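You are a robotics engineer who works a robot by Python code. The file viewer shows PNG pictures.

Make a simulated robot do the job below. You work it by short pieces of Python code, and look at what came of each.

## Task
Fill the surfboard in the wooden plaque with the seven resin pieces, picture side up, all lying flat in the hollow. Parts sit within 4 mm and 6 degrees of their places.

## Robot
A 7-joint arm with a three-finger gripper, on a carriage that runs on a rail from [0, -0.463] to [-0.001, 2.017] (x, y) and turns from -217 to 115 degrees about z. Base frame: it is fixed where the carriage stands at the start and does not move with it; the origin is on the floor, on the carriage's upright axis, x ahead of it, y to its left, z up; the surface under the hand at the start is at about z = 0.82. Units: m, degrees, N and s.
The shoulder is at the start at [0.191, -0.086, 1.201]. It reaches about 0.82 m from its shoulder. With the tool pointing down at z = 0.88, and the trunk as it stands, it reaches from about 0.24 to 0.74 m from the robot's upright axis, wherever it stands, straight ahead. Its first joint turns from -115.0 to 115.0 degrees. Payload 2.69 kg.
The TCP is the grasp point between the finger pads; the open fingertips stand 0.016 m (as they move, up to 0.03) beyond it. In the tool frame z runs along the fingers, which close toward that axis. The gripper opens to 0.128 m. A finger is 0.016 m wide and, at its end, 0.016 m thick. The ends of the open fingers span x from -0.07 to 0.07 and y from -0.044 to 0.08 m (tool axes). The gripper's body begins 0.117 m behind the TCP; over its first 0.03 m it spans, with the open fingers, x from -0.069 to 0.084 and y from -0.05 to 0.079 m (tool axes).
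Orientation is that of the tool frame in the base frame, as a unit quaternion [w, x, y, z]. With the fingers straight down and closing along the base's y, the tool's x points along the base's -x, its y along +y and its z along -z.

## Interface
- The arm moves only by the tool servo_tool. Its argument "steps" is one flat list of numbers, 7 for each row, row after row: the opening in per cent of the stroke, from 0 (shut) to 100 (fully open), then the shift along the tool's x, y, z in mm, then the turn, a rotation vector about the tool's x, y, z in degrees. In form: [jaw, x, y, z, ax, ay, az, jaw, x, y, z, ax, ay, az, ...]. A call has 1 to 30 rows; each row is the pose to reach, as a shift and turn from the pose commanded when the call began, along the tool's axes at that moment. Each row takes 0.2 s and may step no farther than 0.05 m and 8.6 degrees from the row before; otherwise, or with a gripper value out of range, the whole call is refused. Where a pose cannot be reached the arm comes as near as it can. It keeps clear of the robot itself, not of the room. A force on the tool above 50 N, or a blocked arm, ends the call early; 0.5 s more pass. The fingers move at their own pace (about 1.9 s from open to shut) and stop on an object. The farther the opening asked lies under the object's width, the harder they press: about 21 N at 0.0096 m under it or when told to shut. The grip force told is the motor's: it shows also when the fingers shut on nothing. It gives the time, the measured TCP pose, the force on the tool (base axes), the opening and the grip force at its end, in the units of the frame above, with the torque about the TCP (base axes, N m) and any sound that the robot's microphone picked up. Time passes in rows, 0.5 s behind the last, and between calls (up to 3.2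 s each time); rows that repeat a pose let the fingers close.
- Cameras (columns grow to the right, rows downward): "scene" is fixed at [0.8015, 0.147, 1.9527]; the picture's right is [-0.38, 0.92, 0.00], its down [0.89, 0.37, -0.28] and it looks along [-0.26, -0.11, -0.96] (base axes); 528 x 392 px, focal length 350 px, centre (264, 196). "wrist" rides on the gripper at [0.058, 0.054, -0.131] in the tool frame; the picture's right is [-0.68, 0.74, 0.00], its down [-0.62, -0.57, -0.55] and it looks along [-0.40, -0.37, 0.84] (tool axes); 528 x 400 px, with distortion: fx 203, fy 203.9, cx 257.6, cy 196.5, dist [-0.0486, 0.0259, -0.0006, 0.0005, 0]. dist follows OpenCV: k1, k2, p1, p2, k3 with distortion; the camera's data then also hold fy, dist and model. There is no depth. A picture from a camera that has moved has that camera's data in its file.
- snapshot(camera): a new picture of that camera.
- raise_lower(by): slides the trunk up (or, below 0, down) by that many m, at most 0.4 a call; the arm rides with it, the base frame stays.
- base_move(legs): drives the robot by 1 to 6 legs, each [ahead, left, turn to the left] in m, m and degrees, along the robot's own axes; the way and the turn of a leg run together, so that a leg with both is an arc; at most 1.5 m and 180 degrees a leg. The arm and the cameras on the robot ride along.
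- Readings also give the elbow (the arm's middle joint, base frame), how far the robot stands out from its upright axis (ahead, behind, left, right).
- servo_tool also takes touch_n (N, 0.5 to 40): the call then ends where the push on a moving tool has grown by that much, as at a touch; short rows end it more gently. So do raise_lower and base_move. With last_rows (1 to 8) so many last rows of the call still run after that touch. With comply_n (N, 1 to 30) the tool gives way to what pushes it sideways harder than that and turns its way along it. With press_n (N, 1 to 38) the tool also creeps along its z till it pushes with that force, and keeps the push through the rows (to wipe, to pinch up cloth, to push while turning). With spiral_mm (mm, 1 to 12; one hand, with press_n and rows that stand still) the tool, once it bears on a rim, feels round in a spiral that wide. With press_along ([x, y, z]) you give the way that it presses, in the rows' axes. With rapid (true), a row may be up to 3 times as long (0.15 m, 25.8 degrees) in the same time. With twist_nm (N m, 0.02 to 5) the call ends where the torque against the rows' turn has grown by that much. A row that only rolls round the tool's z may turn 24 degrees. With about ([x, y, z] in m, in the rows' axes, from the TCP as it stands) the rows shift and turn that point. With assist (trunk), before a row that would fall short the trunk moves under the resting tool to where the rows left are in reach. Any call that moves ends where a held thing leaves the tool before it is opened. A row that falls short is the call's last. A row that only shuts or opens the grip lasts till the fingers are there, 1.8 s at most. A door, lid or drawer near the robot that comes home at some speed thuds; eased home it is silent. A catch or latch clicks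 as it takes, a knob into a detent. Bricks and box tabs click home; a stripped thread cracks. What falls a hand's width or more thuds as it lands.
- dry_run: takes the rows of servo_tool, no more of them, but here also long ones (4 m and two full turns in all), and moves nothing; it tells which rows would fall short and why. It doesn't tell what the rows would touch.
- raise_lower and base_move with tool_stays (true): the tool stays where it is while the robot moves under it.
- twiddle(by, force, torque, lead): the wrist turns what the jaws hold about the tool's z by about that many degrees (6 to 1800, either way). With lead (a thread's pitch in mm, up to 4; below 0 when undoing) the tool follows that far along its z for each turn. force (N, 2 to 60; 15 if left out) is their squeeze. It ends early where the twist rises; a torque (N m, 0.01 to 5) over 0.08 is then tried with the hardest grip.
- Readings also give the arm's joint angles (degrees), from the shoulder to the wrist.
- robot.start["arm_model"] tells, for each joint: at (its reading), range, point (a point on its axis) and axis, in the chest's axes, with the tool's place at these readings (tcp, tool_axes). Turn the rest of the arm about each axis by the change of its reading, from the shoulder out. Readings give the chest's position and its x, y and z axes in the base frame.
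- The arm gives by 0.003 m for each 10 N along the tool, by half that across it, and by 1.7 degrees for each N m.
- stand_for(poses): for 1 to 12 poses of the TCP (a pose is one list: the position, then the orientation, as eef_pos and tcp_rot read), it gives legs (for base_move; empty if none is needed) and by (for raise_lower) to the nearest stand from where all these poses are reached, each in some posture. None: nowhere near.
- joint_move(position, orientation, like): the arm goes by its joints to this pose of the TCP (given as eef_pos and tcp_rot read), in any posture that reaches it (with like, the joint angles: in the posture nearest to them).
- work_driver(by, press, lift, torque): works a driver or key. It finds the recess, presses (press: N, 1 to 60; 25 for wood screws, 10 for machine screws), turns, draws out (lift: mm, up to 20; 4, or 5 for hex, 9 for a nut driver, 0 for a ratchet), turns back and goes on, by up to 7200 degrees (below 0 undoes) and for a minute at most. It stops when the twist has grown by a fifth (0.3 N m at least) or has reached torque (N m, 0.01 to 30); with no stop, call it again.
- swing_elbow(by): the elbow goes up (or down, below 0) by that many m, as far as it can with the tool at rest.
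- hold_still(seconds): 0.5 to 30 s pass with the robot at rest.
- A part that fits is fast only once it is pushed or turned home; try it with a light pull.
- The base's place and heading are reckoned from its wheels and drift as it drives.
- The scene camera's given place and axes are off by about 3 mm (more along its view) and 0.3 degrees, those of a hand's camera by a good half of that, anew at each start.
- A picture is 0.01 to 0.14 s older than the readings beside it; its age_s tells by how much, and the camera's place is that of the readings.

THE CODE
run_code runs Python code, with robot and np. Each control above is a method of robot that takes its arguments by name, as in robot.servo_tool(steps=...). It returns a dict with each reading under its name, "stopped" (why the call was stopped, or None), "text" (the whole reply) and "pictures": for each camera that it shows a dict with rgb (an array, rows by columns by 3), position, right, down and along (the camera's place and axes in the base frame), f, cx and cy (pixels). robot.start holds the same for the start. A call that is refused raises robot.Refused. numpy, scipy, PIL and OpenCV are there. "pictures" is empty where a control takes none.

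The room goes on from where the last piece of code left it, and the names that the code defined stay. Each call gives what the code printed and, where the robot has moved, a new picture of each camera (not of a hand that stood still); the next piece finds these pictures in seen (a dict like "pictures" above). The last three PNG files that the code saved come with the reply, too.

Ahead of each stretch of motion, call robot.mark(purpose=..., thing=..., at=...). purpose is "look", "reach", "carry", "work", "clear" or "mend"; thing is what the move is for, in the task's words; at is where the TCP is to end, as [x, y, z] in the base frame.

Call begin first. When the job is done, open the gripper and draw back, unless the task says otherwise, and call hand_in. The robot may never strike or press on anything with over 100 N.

Request:
begin()

```text
The code runs in /workdir/runs/start0.
time: 0.0
eef_pos: [0.5684, -0.1654, 1.0999]
tcp_rot: [0.0, 0.0, 1.0, 0.0]
force: [-0.5, 0.6, 0.5]
wrist_torque: [-0.01, 0.02, 0.05]
gripper_width: 0.1281
grip_force: 0.0
joint angles: [33.3, -21.5, 27.4, 90.9, -20.2, 72.7, -32.0]
elbow: [0.3507, -0.1193, 1.4582]
trunk travel left (down, up): [-0.838, 0.152]
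robot x, y, heading: [0.0038, -0.0017, 0.1]
stands out: [0.648, 0.218, 2.227, 0.673]
chest position: [0.0003, -0.0004, 1.2212]
chest axes: [[1.0, 0.0, 0.0], [0.0, 1.0, 0.0], [0.0, 0.0, 1.0]]
at 0 s; pictures: scene, wrist
```

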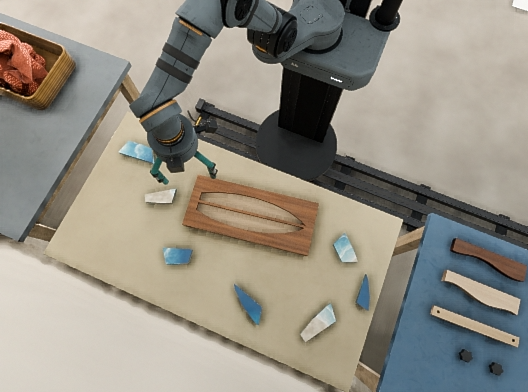

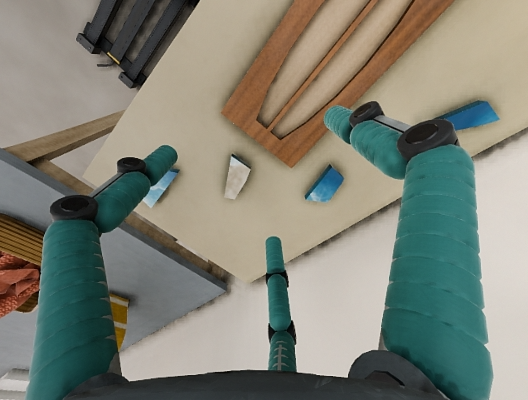

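```python
import cv2, json
from PIL import Image
s=robot.start
for k,v in s.items():
    if k not in('pictures','text'): print(k, v)
for c,p in s['pictures'].items():
    print(c,{k:v for k,v in p.items() if k!='rgb'})
    Image.fromarray(p['rgb']).resize((p['rgb'].shape[1]*3,p['rgb'].shape[0]*3),Image.BICUBIC).save(f'{c}_0.png')
```

```text
stopped None
time 0.0
eef_pos [0.5684, -0.1654, 1.0999]
tcp_rot [0.0, 0.0, 1.0, 0.0]
force [-0.5, 0.6, 0.5]
wrist_torque [-0.01, 0.02, 0.05]
gripper_width 0.1281
grip_force 0.0
joint angles [33.3, -21.5, 27.4, 90.9, -20.2, 72.7, -32.0]
elbow [0.3507, -0.1193, 1.4582]
trunk travel left (down, up) [-0.838, 0.152]
robot x, y, heading [0.0038, -0.0017, 0.1]
stands out [0.648, 0.218, 2.227, 0.673]
chest position [0.0003, -0.0004, 1.2212]
chest axes [[1.0, 0.0, 0.0], [0.0, 1.0, 0.0], [0.0, 0.0, 1.0]]
arm_model {'at': [33.31, -21.48, 27.4, 90.88, -20.19, 72.65, -32.02], 'range': [[-112.0, 112.0], [-135.0, 135.0], [-18.0, 155.0], [2.0, 147.0], [-164.0, 164.0], [-164.0, 164.0], [-172.0, 172.0]], 'point': [[0.06, 0.0, -0.1], [0.1912, -0.0862, -0.02], [0.1912, -0.0862, 0.0], [0.3511, -0.1197, 0.2388], [0.4317, -0.1366, 0.2344], [0.5683, -0.1652, 0.1593], [0.5683, -0.1652, 0.0893]], 'axis': [[0.0, 0.0, -1.0], [0.0, 0.0, -1.0], [0.205, 0.9788, 0.0], [0.205, 0.9788, 0.0], [0.862, -0.1806, -0.4737], [0.4592, 0.7342, -0.5002], [0.0, 0.0, -1.0]], 'slides': [False, False, False, False, False, False, False], 'tcp': [0.5683, -0.1652, -0.1207], 'tool_axes': [[-1.0, 0.0001, 0.0], [0.0001, 1.0, 0.0], [0.0, 0.0, -1.0]]}
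scene {'position': array([0.8015, 0.147 , 1.9527]), 'right': array([-0.3839,  0.9234,  0.    ]), 'down': array([ 0.886 ,  0.3683, -0.2817]), 'along': array([-0.2601, -0.1081, -0.9595]), 'f': 350.2, 'cx': 264.0, 'cy': 196.0, 'age_s': 0.107}
wrist {'position': array([ 0.5103, -0.1108,  1.2309]), 'right': array([0.6772, 0.7358, 0.0022]), 'down': array([ 0.6142, -0.5669,  0.549 ]), 'along': array([ 0.4052, -0.3704, -0.8358]), 'f': 203.0, 'cx': 257.6, 'cy': 196.5, 'fy': 203.9, 'dist': array([-0.0486,  0.0259, -0.0006,  0.0005,  0.    ]), 'model': 'radial', 'age_s': 0.096}
at 0 s; pictures: scene_0.png, wrist_0.png
```

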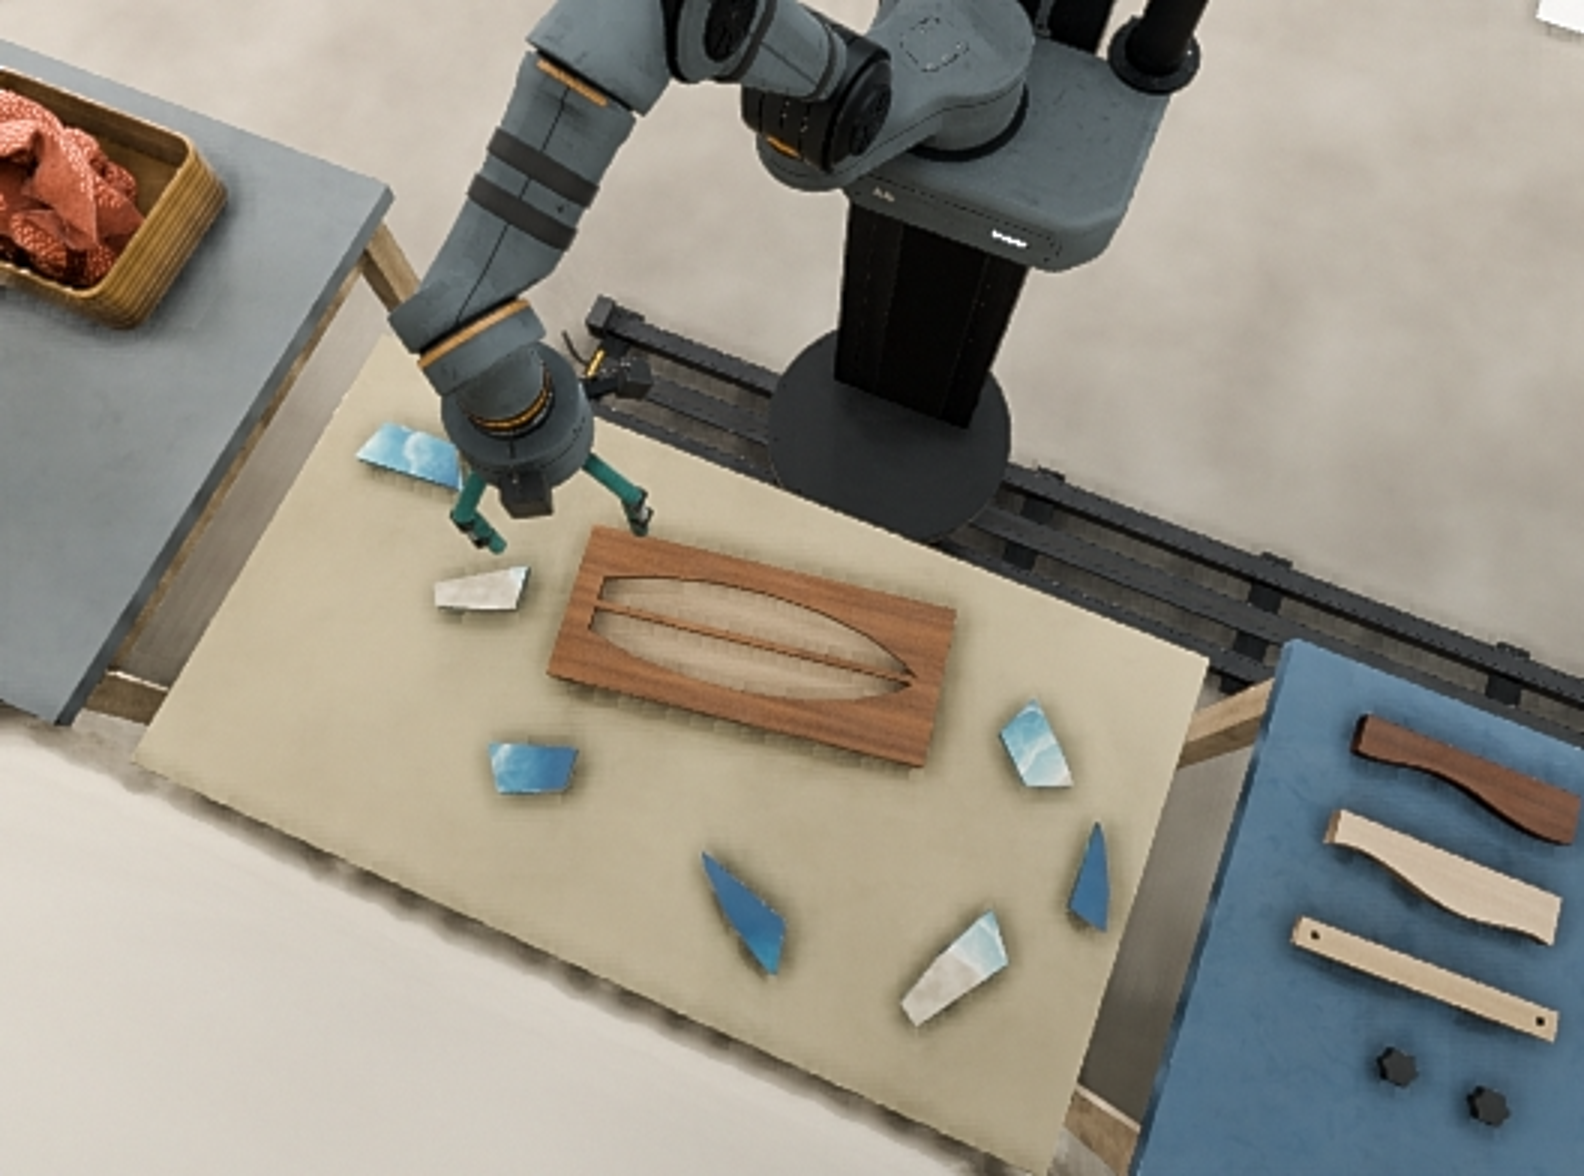

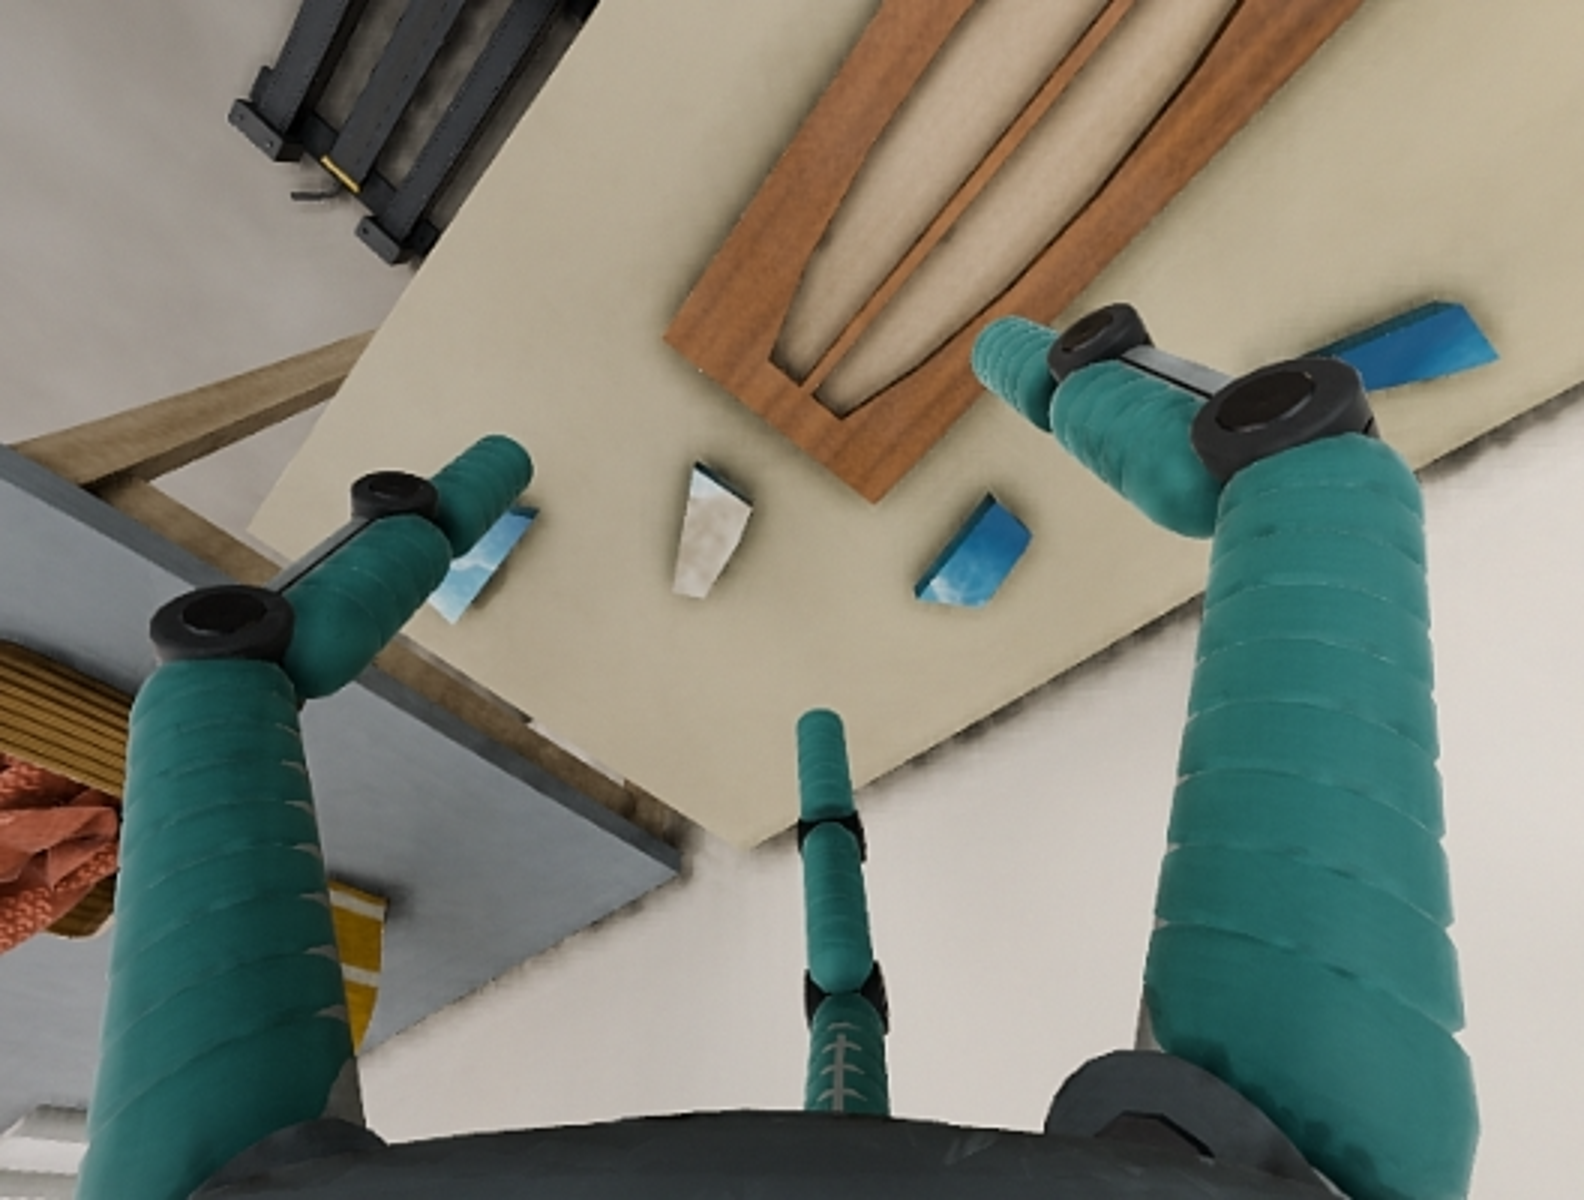

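```python
from scipy.spatial.transform import Rotation as Rot
def camR(p): 
    M=np.array([p['right'],p['down'],p['along']],float)
    U,_,Vt=np.linalg.svd(M); return U@Vt
def proj(p,X):
    X=np.asarray(X,float); sh=X.shape[:-1]; Xc=(X.reshape(-1,3)-p['position'])@camR(p).T
    x=Xc[:,0]/Xc[:,2]; y=Xc[:,1]/Xc[:,2]
    if 'dist' in p:
        k1,k2,p1,p2,k3=p['dist']; r2=x*x+y*y; f=1+k1*r2+k2*r2**2+k3*r2**3
        x,y=x*f+2*p1*x*y+p2*(r2+2*x*x), y*f+p1*(r2+2*y*y)+2*p2*x*y
    uv=np.stack([p['f']*x+p['cx'],p.get('fy',p['f'])*y+p['cy']],-1)
    uv[Xc[:,2]<=0.001]=-1e4
    return uv.reshape(*sh,2)
def ray(p,uv):
    uv=np.asarray(uv,float).reshape(-1,2)
    if 'dist' in p:
        K=np.array([[p['f'],0,p['cx']],[0,p['fy'],p['cy']],[0,0,1.]])
        xy=cv2.undistortPointsIter(uv.reshape(-1,1,2),K,np.array(p['dist']),None,None,(3,50,1e-9)).reshape(-1,2)
    else: xy=(uv-[p['cx'],p['cy']])/p['f']
    d=np.c_[xy,np.ones(len(xy))]@camR(p)
    return d/np.linalg.norm(d,axis=1,keepdims=True)
def back(p,uv,z):
    d=ray(p,uv); t=(z-p['position'][2])/d[:,2]
    return p['position']+d*t[:,None]
def tri(obs):
    A=np.zeros((3,3));b=np.zeros(3)
    for p,uv in obs:
        d=ray(p,uv)[0];M=np.eye(3)-np.outer(d,d);A+=M;b+=M@p['position']
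    X=np.linalg.solve(A,b)
    return X,[np.round(proj(p,X)-uv,2) for p,uv in obs]
# top view: right=+y, down=+x ; pixel convention: index coordinate = uv-0.5 ?
def rect(p,x0,x1,y0,y1,z,res=0.0005,off=0.0):
    xs=np.arange(x0,x1,res);ys=np.arange(y0,y1,res)
    G=np.stack(list(np.meshgrid(xs,ys,indexing='ij'))+[np.full((len(xs),len(ys)),z)],-1)
    uv=(proj(p,G)-off).astype(np.float32)
    return cv2.remap(p['rgb'],uv[...,0],uv[...,1],cv2.INTER_CUBIC)
def grid(im,x0,y0,res,step=0.02):
    im=np.ascontiguousarray(np.clip(im,0,255).astype(np.uint8)).copy();H,W=im.shape[:2]
    for x in np.arange(np.ceil(x0/step)*step,x0+H*res,step):
        r=int(round((x-x0)/res));cv2.line(im,(0,r),(8,r),(255,0,0),1);cv2.putText(im,f'{x*1000:.0f}',(10,r+4),0,0.35,(200,0,0),1)
        for y in np.arange(np.ceil(y0/step)*step,y0+W*res,step):
            c=int(round((y-y0)/res));cv2.circle(im,(c,r),1,(255,0,0),-1)
    for y in np.arange(np.ceil(y0/step)*step,y0+W*res,step):
        c=int(round((y-y0)/res));cv2.line(im,(c,0),(c,8),(255,0,0),1);cv2.putText(im,f'{y*1000:.0f}',(c-12,20),0,0.35,(200,0,0),1)
    return im
S0=s['pictures']['scene'];W0=s['pictures']['wrist']
r=robot.snapshot(camera='scene'); print(r['text'])
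S1=r['pictures']['scene']
print(np.abs(S1['rgb'].astype(float)-S0['rgb']).mean(), S1['position'])
Image.fromarray(grid(rect(S0,0.2,0.9,-0.55,0.55,0.83,0.0007),0.2,-0.55,0.0007,0.05)).save('a.png')
Image.fromarray(grid(rect(W0,0.2,0.9,-0.55,0.55,0.83,0.0007),0.2,-0.55,0.0007,0.05)).save('b.png')
```

```text
taken
0.8577467918985776 [0.8015 0.147  1.9527]
at 0 s; pictures: a.png, b.png
```

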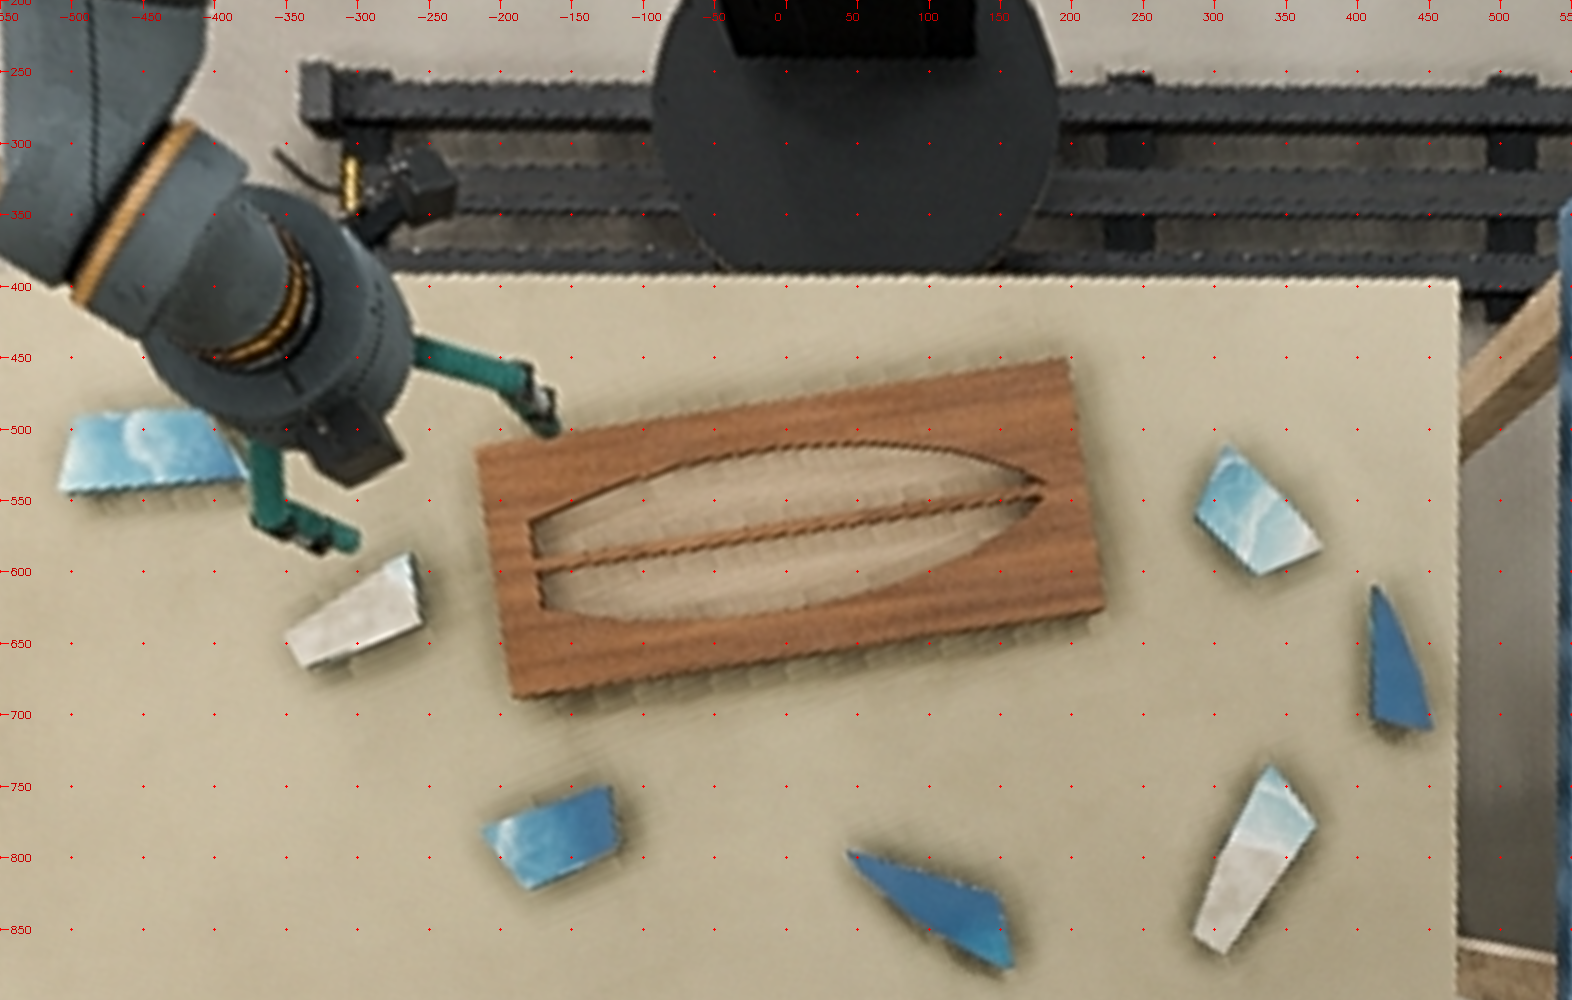

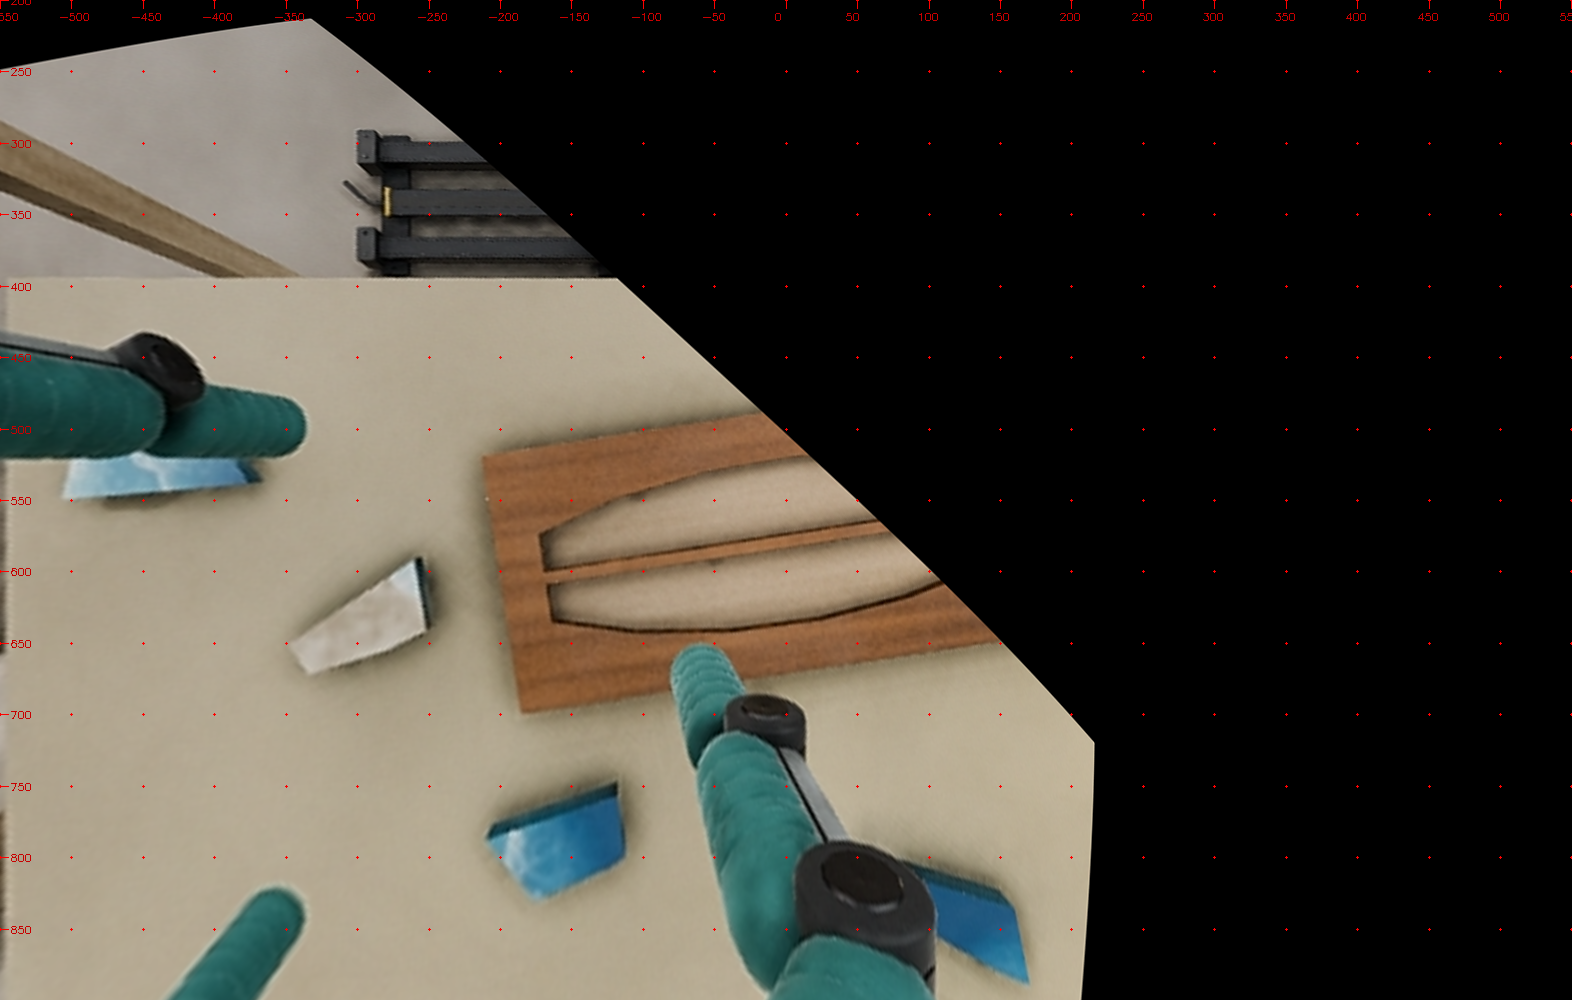

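```python
def snap(cam,n=4):
    ps=[robot.snapshot(camera=cam)['pictures'][cam] for _ in range(n)]
    p=dict(ps[-1]); p['rgb']=np.clip(np.round(np.mean([q['rgb'] for q in ps],0)),0,255).astype(np.uint8); return p
def crop(p,u0,u1,v0,v1,k=10,step=5):
    im=cv2.resize(p['rgb'][v0:v1,u0:u1],None,fx=k,fy=k,interpolation=cv2.INTER_CUBIC).copy()
    for u in range((u0//step+1)*step,u1,step):
        c=int((u-u0+.5)*k);cv2.line(im,(c,0),(c,6),(255,0,0));cv2.putText(im,str(u),(c-10,17),0,.33,(255,0,0))
        for v in range((v0//step+1)*step,v1,step): cv2.circle(im,(c,int((v-v0+.5)*k)),1,(255,0,0),-1)
    for v in range((v0//step+1)*step,v1,step):
        r=int((v-v0+.5)*k);cv2.line(im,(0,r),(6,r),(255,0,0));cv2.putText(im,str(v),(8,r+4),0,.33,(255,0,0))
    return im
def sv(im,n): Image.fromarray(im).save(n)
S0=snap('scene',6);W0=snap('wrist',6)
sv(crop(W0,210,355,100,215,10),'a.png')
sv(crop(S0,135,230,165,275,10),'b.png')
def q_of(R):
    q=Rot.from_matrix(R).as_quat(); return [q[3],q[0],q[1],q[2]]
def R_of(q): return Rot.from_quat([q[1],q[2],q[3],q[0]]).as_matrix()
RD=np.diag([-1.,1,-1])
def Rz(a): return Rot.from_euler('z',a,degrees=True).as_matrix()
def Ry(a): return Rot.from_euler('y',a,degrees=True).as_matrix()
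for x,t in [(0.72,0),(0.73,0),(0.74,0),(0.75,0),(0.785,8),(0.785,10),(0.785,12),(0.84,20),(0.84,23),(0.87,28)]:
    try:
        r=robot.stand_for(poses=[[x,0,0.855]+q_of(Ry(-t)@RD)]);print(x,t,r['text'])
    except Exception as e: print(x,t,e)
```

```text
0.72 0 legs: [[0.0, 0.0, 15.0]]
by: -0.1
0.73 0 legs: None
by: None
0.74 0 legs: None
by: None
0.75 0 legs: None
by: None
0.785 8 legs: None
by: None
0.785 10 legs: None
by: None
0.785 12 legs: None
by: None
0.84 20 legs: None
by: None
0.84 23 legs: None
by: None
0.87 28 legs: None
by: None
at 0 s; pictures: scene, wrist, a.png, b.png
```

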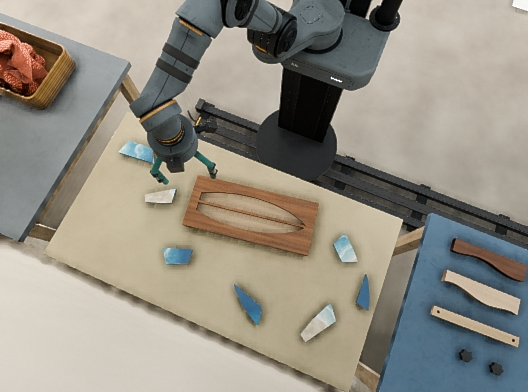

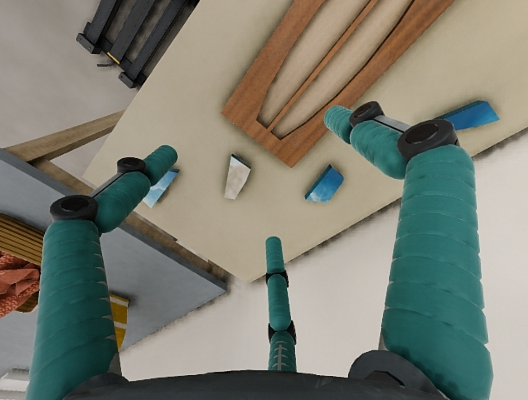

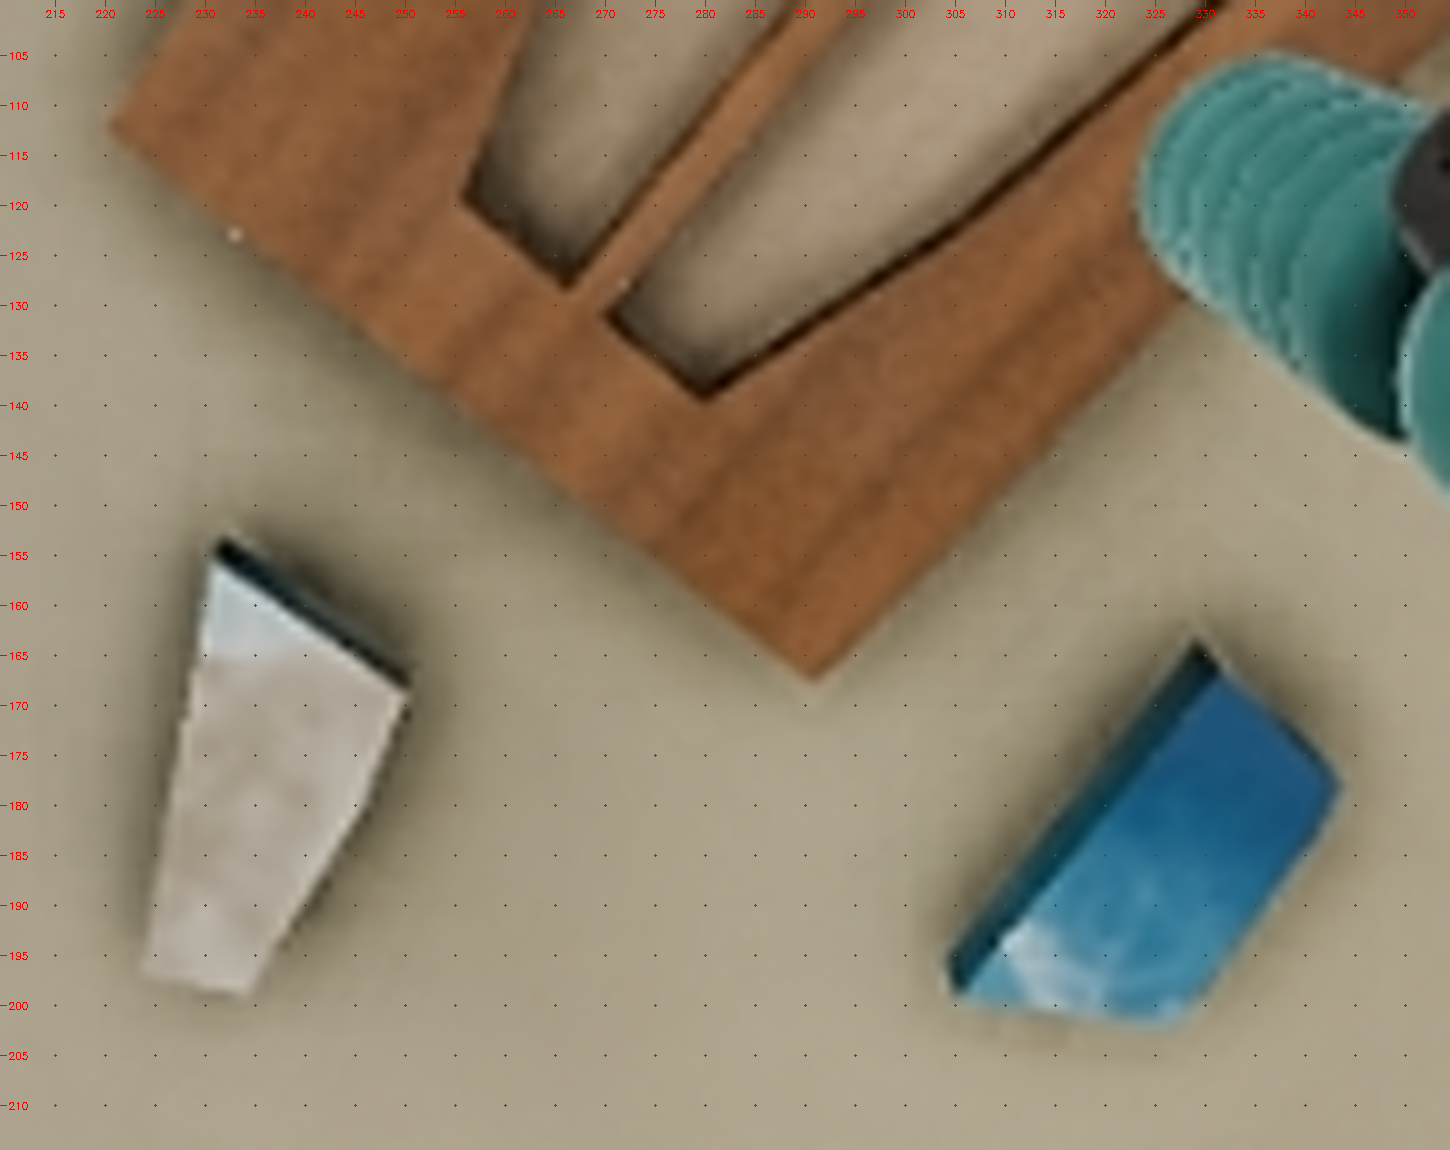

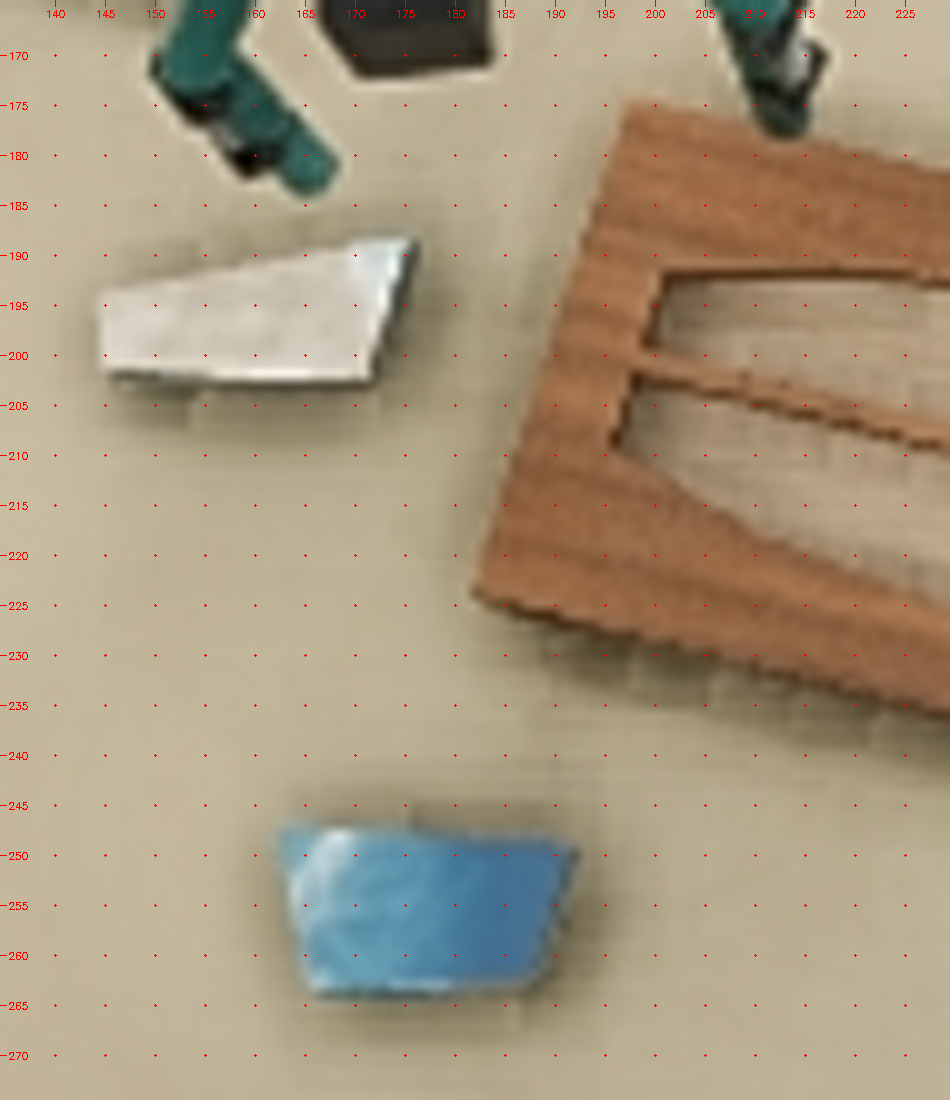

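```python
pairs={'pl1':((197.3,174.5),(220.2,112)),'pl2':((181.7,223.5),(290.8,168)),'B1':((175.3,188.2),(230.8,155.5)),'B2':((171.3,202.5),(250.3,168.8)),'B3':((144.3,201.3),(234.3,199.3)),'B4':((144,193.8),(223.3,197)),
'C1':((162,246.7),(305.5,199.5)),'C2':((191.8,249),(331.7,167)),'C3':((187.8,263.3),(343.8,177.7)),'C4':((165.3,263.7),(327.5,202.3)),'h1':((200.6,191.7),(255.5,119.7)),'h2':((195.5,209.5),(280,139.8))}
for k,(a,b) in pairs.items():
    X,e=tri([(S0,np.array(a)),(W0,np.array(b))]);X2,e2=tri([(S0,np.array(a)+.5),(W0,np.array(b)+.5)]);print(k,X.round(4),e,X2.round(4))
# thickness
for top,bot in [((331.7,167),(329.2,163.2)),((305.5,199.5),(304,195.5))]:
    X=back(W0,top,0.838)[0]
    print([(t,proj(W0,X-[0,0,t]).round(1)) for t in (0.01,0.012,0.014,0.016,0.018,0.02)],bot)
AM=s['arm_model']
def fk(q,full=False):
    T=np.eye(4);Ts=[]
    for i in range(7):
        a=np.array(AM['axis'][i]);a=a/np.linalg.norm(a);p=np.array(AM['point'][i])
        R=Rot.from_rotvec(a*np.radians(q[i]-AM['at'][i])).as_matrix();M=np.eye(4);M[:3,:3]=R;M[:3,3]=p-R@p
        T=T@M;Ts.append(T[:3,:3]@p+T[:3,3])
    pos=T[:3,:3]@AM['tcp']+T[:3,3];R=T[:3,:3]@np.array(AM['tool_axes']).T
    return (pos,R,Ts) if full else (pos,R)
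print(fk([0,0,83,15.6,0,90,0],True))
for x,t in [(0.785,14),(0.84,26),(0.87,33)]:
    r=robot.stand_for(poses=[[x,0,0.855]+q_of(Ry(-t)@RD)]);print(x,t,r['text'])
for x in (0.72,0.73,0.735,0.74):
    d=RD.T@(np.array([x,0,0.86])-s['eef_pos'])*1000
    print(x,robot.dry_run(steps=[100,*d,0,0,0])['text'])
```

```text
pl1 [ 0.5189 -0.2093  0.8511] [array([0.64, 0.14]), array([-0.59,  1.1 ])] [ 0.5198 -0.2084  0.8501]
pl2 [ 0.6889 -0.183   0.8533] [array([0.52, 0.13]), array([-0.49,  0.68])] [ 0.6899 -0.1818  0.8537]
B1 [ 0.589  -0.2583  0.8427] [array([0.65, 0.33]), array([-0.8 ,  0.84])] [ 0.5901 -0.2567  0.844 ]
B2 [ 0.6379 -0.2496  0.8409] [array([0.48, 0.22]), array([-0.55,  0.6 ])] [ 0.6389 -0.248   0.8421]
B3 [ 0.6689 -0.3328  0.8394] [array([0.75, 0.57]), array([-1.04,  0.78])] [ 0.6698 -0.3306  0.8416]
B4 [ 0.6466 -0.3459  0.8405] [array([0.63, 0.54]), array([-0.96,  0.65])] [ 0.6475 -0.3434  0.843 ]
C1 [ 0.7791 -0.2089  0.845 ] [array([0.77, 0.25]), array([-0.71,  0.83])] [ 0.78   -0.2075  0.8459]
C2 [ 0.7492 -0.1198  0.8449] [array([0.52, 0.05]), array([-0.44,  0.68])] [ 0.7503 -0.1186  0.8451]
C3 [ 0.7941 -0.1135  0.8378] [array([0.5 , 0.05]), array([-0.41,  0.6 ])] [ 0.7952 -0.1124  0.8382]
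C4 [ 0.8223 -0.1757  0.8431] [array([0.77, 0.19]), array([-0.67,  0.81])] [ 0.8232 -0.1744  0.8439]
h1 [ 0.5702 -0.1712  0.8582] [array([0.68, 0.06]), array([-0.55,  1.17])] [ 0.5712 -0.1703  0.8571]
h2 [ 0.6297 -0.1629  0.8508] [array([0.59, 0.08]), array([-0.51,  0.9 ])] [ 0.6308 -0.1618  0.8505]
[(0.01, array([330.3, 165. ])), (0.012, array([330. , 164.6])), (0.014, array([329.7, 164.2])), (0.016, array([329.5, 163.9])), (0.018, array([329.2, 163.5])), (0.02, array([328.9, 163.1]))] (329.2, 163.2)
[(0.01, array([304.7, 197.1])), (0.012, array([304.5, 196.7])), (0.014, array([304.3, 196.2])), (0.016, array([304.2, 195.8])), (0.018, array([304. , 195.3])), (0.02, array([303.9, 194.9]))] (304, 195.5)
(array([ 0.77505499,  0.12128489, -0.25020659]), array([[-0.85617001,  0.50306623,  0.11788677],
       [ 0.50020356,  0.74980213,  0.43312028],
       [ 0.12949644,  0.42979198, -0.89359361]]), [array([ 0.06,  0.  , -0.1 ]), array([ 2.16983693e-01,  1.25979946e-05, -2.00000000e-02]), array([ 2.16983693e-01,  1.25979946e-05, -2.77555756e-17]), array([5.06320326e-01, 7.08356400e-06, 1.14058004e-04]), array([ 5.85344440e-01, -1.03288011e-05,  2.37047141e-02]), array([ 7.42046699e-01,  1.12130499e-05, -3.78670389e-07]), array([ 0.75029877,  0.03032963, -0.06255193])])
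0.785 14 legs: [[0.0, 0.0, 15.0]]
by: -0.1
0.84 26 legs: [[0.0, 0.0, 15.0]]
by: -0.1
0.87 33 legs: [[0.0, 0.0, 15.0]]
by: -0.1
0.72 every row is in reach
0.73 every row is in reach
0.735 every row is in reach
0.74 every row is in reach
at 0 s; pictures: scene, wrist
```

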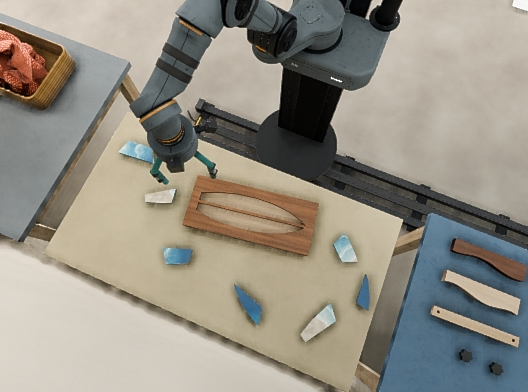

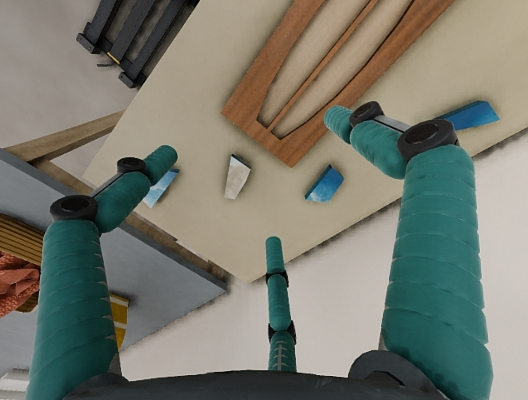

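```python
from scipy.spatial.transform import Slerp
from scipy.optimize import least_squares
ST={'pos':np.array(s['eef_pos']),'R':R_of(s['tcp_rot']),'jaw':100.,'r':s}
LOG=[]
def upd(r,jaw=None,show=True):
    ST['pos']=np.array(r['eef_pos']);ST['R']=R_of(r['tcp_rot']);ST['r']=r
    if jaw is not None: ST['jaw']=jaw
    LOG.append(r)
    if show:
        R=ST['R'];print('t',r['time'],'pos',r['eef_pos'],'yaw %.2f'%yaw_of(R),'z-axis',R[:,2].round(4),'F',r['force'],'T',r['wrist_torque'],'w',r['gripper_width'],'gf',r['grip_force'],'q',r['joint angles'],'stopped',r['stopped'],{k:v for k,v in r.items() if 'sound' in k or 'mean' in k or 'heard' in k})
def yaw_of(R): M=R@RD.T; return np.degrees(np.arctan2(M[1,0]-M[0,1],M[0,0]+M[1,1]))
def Rt(yaw,tilt=0,az=0): return Rot.from_rotvec(np.radians(tilt)*np.array([np.sin(np.radians(az)),-np.cos(np.radians(az)),0])).as_matrix()@Rz(yaw)@RD
def rows_of(poses):
    out=[]
    for p,R,j in poses:
        out+= [float(j),*(ST['R'].T@(np.array(p)-ST['pos'])*1000),*np.degrees(Rot.from_matrix(ST['R'].T@R).as_rotvec())]
    return [float(v) for v in out]
def path(wps,v=0.04,w=7.5,smooth=0.02,ease=True):
    # wps: (pos,R,jaw); rounded corners, eased ends
    P=[ST['pos']]+[np.array(a[0],float) for a in wps];Rs=[ST['R']]+[a[1] for a in wps];J=[ST['jaw']]+[a[2] for a in wps]
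    T=[0]
    for i in range(1,len(P)):
        vi=wps[i-1][3] if len(wps[i-1])>3 else v
        T.append(T[-1]+max(np.linalg.norm(P[i]-P[i-1])/vi,np.degrees(Rot.from_matrix(Rs[i-1].T@Rs[i]).magnitude())/w,abs(J[i]-J[i-1])/10,0.05))
    T=np.array(T);tot=T[-1]
    n=int(np.ceil(tot+(1.0 if ease and tot>2 else 0)))
    wt=np.ones(n)
    if ease and tot>2: wt[0]=wt[-1]=0.5
    ts=np.cumsum(wt)/wt.sum()*tot;ts[-1]=tot
    sl=Slerp(T,Rot.from_matrix(np.array(Rs)));P=np.array(P);out=[]
    for t in ts:
        h=min(0.8 if smooth else 0,t,tot-t);tt=np.linspace(t-h,t+h,9)
        p=np.array([np.interp(tt,T,P[:,k]).mean() for k in range(3)])
        out.append((p,sl(min(t,tot)).as_matrix(),np.interp(t,T,J)))
    return out
def go(wps,v=0.04,w=7.5,smooth=0.02,ease=True,hold=0,dry=False,**kw):
    ps=path(wps,v,w,smooth,ease);ps+= [ps[-1]]*hold
    assert len(ps)<=30,len(ps)
    rows=rows_of(ps)
    d=robot.dry_run(steps=rows)['text']
    if dry or 'every row is in reach' not in d:
        print(len(ps),'rows; dry:',d);return None
    r=robot.servo_tool(steps=rows,**kw);upd(r,ps[-1][2]);return r
VIEWS={}
def view(name):
    p=snap('wrist',3);p['tcp']=ST['pos'].copy();p['R']=ST['R'].copy();p['w']=ST['r']['gripper_width'];VIEWS[name]=p;return p
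W0['tcp']=ST['pos'].copy();W0['R']=ST['R'].copy();W0['w']=0.1281;VIEWS['0']=W0
def overlay(p,curves,box=None,k=4,col=(255,0,0),dots=False):
    if box is None: box=(0,p['rgb'].shape[1],0,p['rgb'].shape[0])
    u0,u1,v0,v1=box
    im=cv2.resize(p['rgb'][v0:v1,u0:u1],None,fx=k,fy=k,interpolation=cv2.INTER_CUBIC).copy()
    for c in curves:
        cc=col
        if isinstance(c,tuple): c,cc=c
        c=np.asarray(c);uv=proj(p,c) if c.shape[1]==3 else c
        uv=(uv-[u0,v0]+.5)*k-.5
        if c.shape[1]==2 or dots:
            for a in uv: cv2.circle(im,tuple(int(x) for x in np.round(a)),1,cc,-1)
        else: cv2.polylines(im,[np.round(np.clip(uv,-1e4,1e4)*16).astype(np.int32)],True,cc,1,cv2.LINE_AA,4)
    return im
def fing_rings(p,r,zs,rad=0.008):
    out=[];th=np.linspace(0,2*np.pi,30)
    for a in (90,210,330):
        c=r*np.array([np.cos(np.radians(a)),np.sin(np.radians(a))])
        for z in zs: out.append(np.c_[c[0]+rad*np.cos(th),c[1]+rad*np.sin(th),np.full(30,z)]@p['R'].T+p['tcp'])
    return out
sv(overlay(W0,fing_rings(W0,0.072,[0.016,0.008,-0.01]),(120,400,85,290),5),'a.png')
print(Rt(0,20,0)[:,2])
```

```text
[ 0.34202014  0.         -0.93969262]
at 0 s; pictures: a.png
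```

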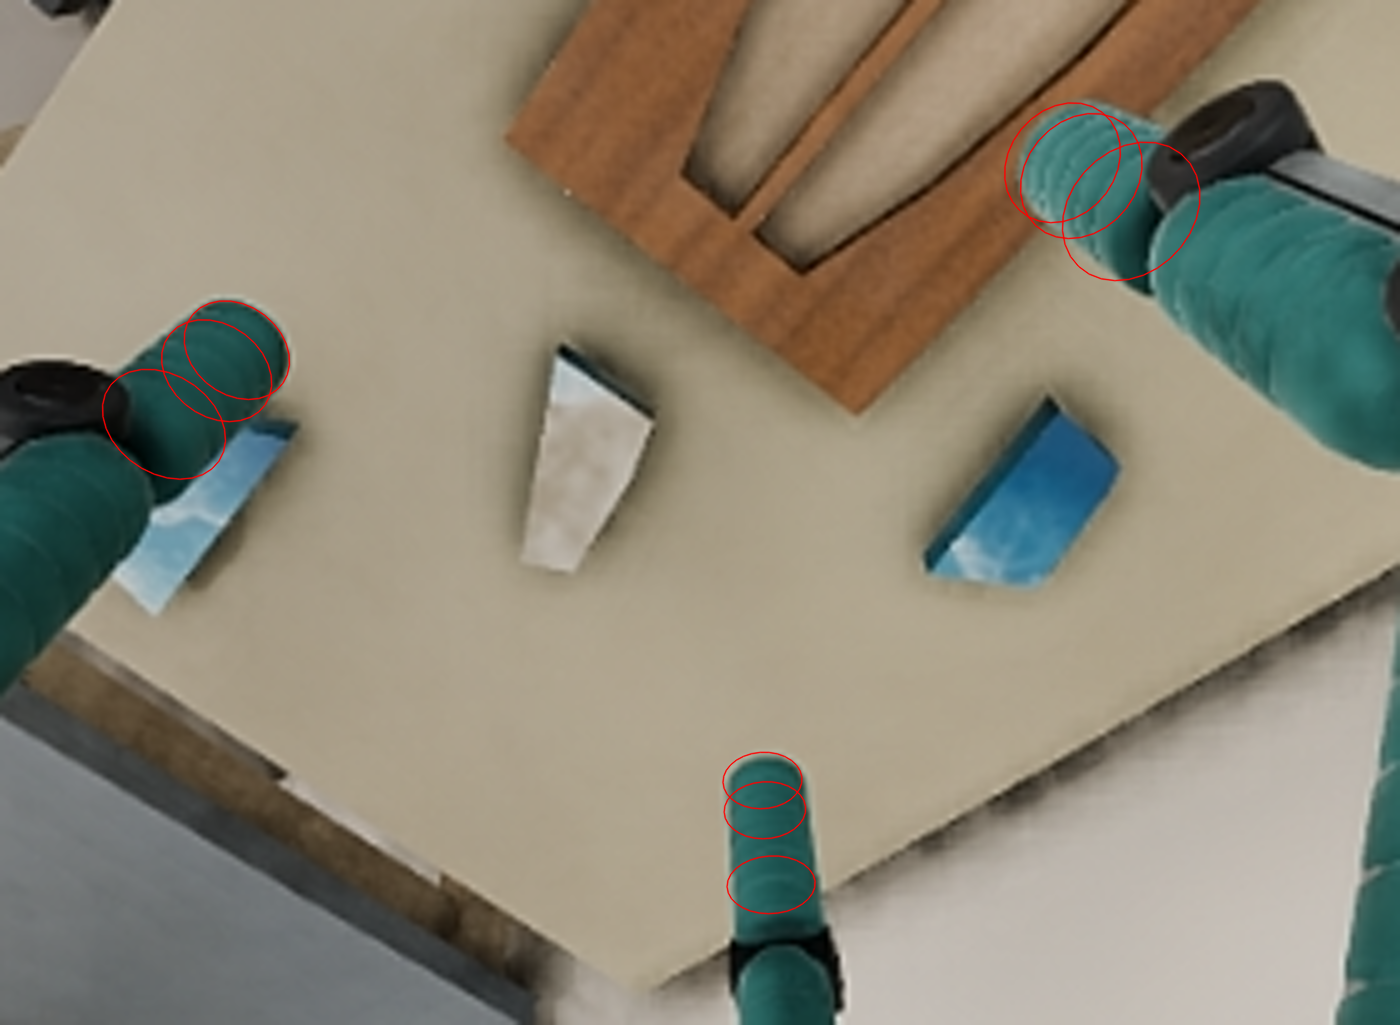

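```python
robot.mark(purpose='reach',thing='short sand-coloured tail resin piece',at=[0.626,-0.297,0.86])
r=go([([0.626,-0.292,0.98],Rt(63),64),([0.626,-0.297,0.94],Rt(63),64)])
W1=view('B1')
print({k:v for k,v in W1.items() if k!='rgb'})
sv(overlay(W1,fing_rings(W1,W1['w']/2+0.008,[0.028]),None,3),'a.png')
S2=snap('scene',4)
```

```text
t 2.6 pos [0.6245, -0.2972, 0.9403] yaw 63.09 z-axis [-0.0017 -0.001  -1.    ] F [-0.3, 0.2, 0.0] T [0.0, 0.0, 0.0] w 0.0816 gf 0.0 q [39.7, -15.8, 63.2, 60.0, -18.3, 66.7, -105.1] stopped None {}
{'position': array([ 0.5508, -0.3238,  1.071 ]), 'right': array([-3.511e-01,  9.364e-01,  7.000e-04]), 'down': array([0.7835, 0.2934, 0.5479]), 'along': array([ 0.5128,  0.193 , -0.8366]), 'f': 203.0, 'cx': 257.6, 'cy': 196.5, 'fy': 203.9, 'dist': array([-0.0486,  0.0259, -0.0006,  0.0005,  0.    ]), 'model': 'radial', 'age_s': 0.09, 'tcp': array([ 0.6245, -0.2972,  0.9403]), 'R': array([[-0.45263019, -0.8916967 , -0.00170497],
       [-0.8916967 ,  0.45263219, -0.00104659],
       [ 0.00170497,  0.00104659, -0.999998  ]]), 'w': 0.0816}
at 3 s; pictures: scene, wrist, a.png
```

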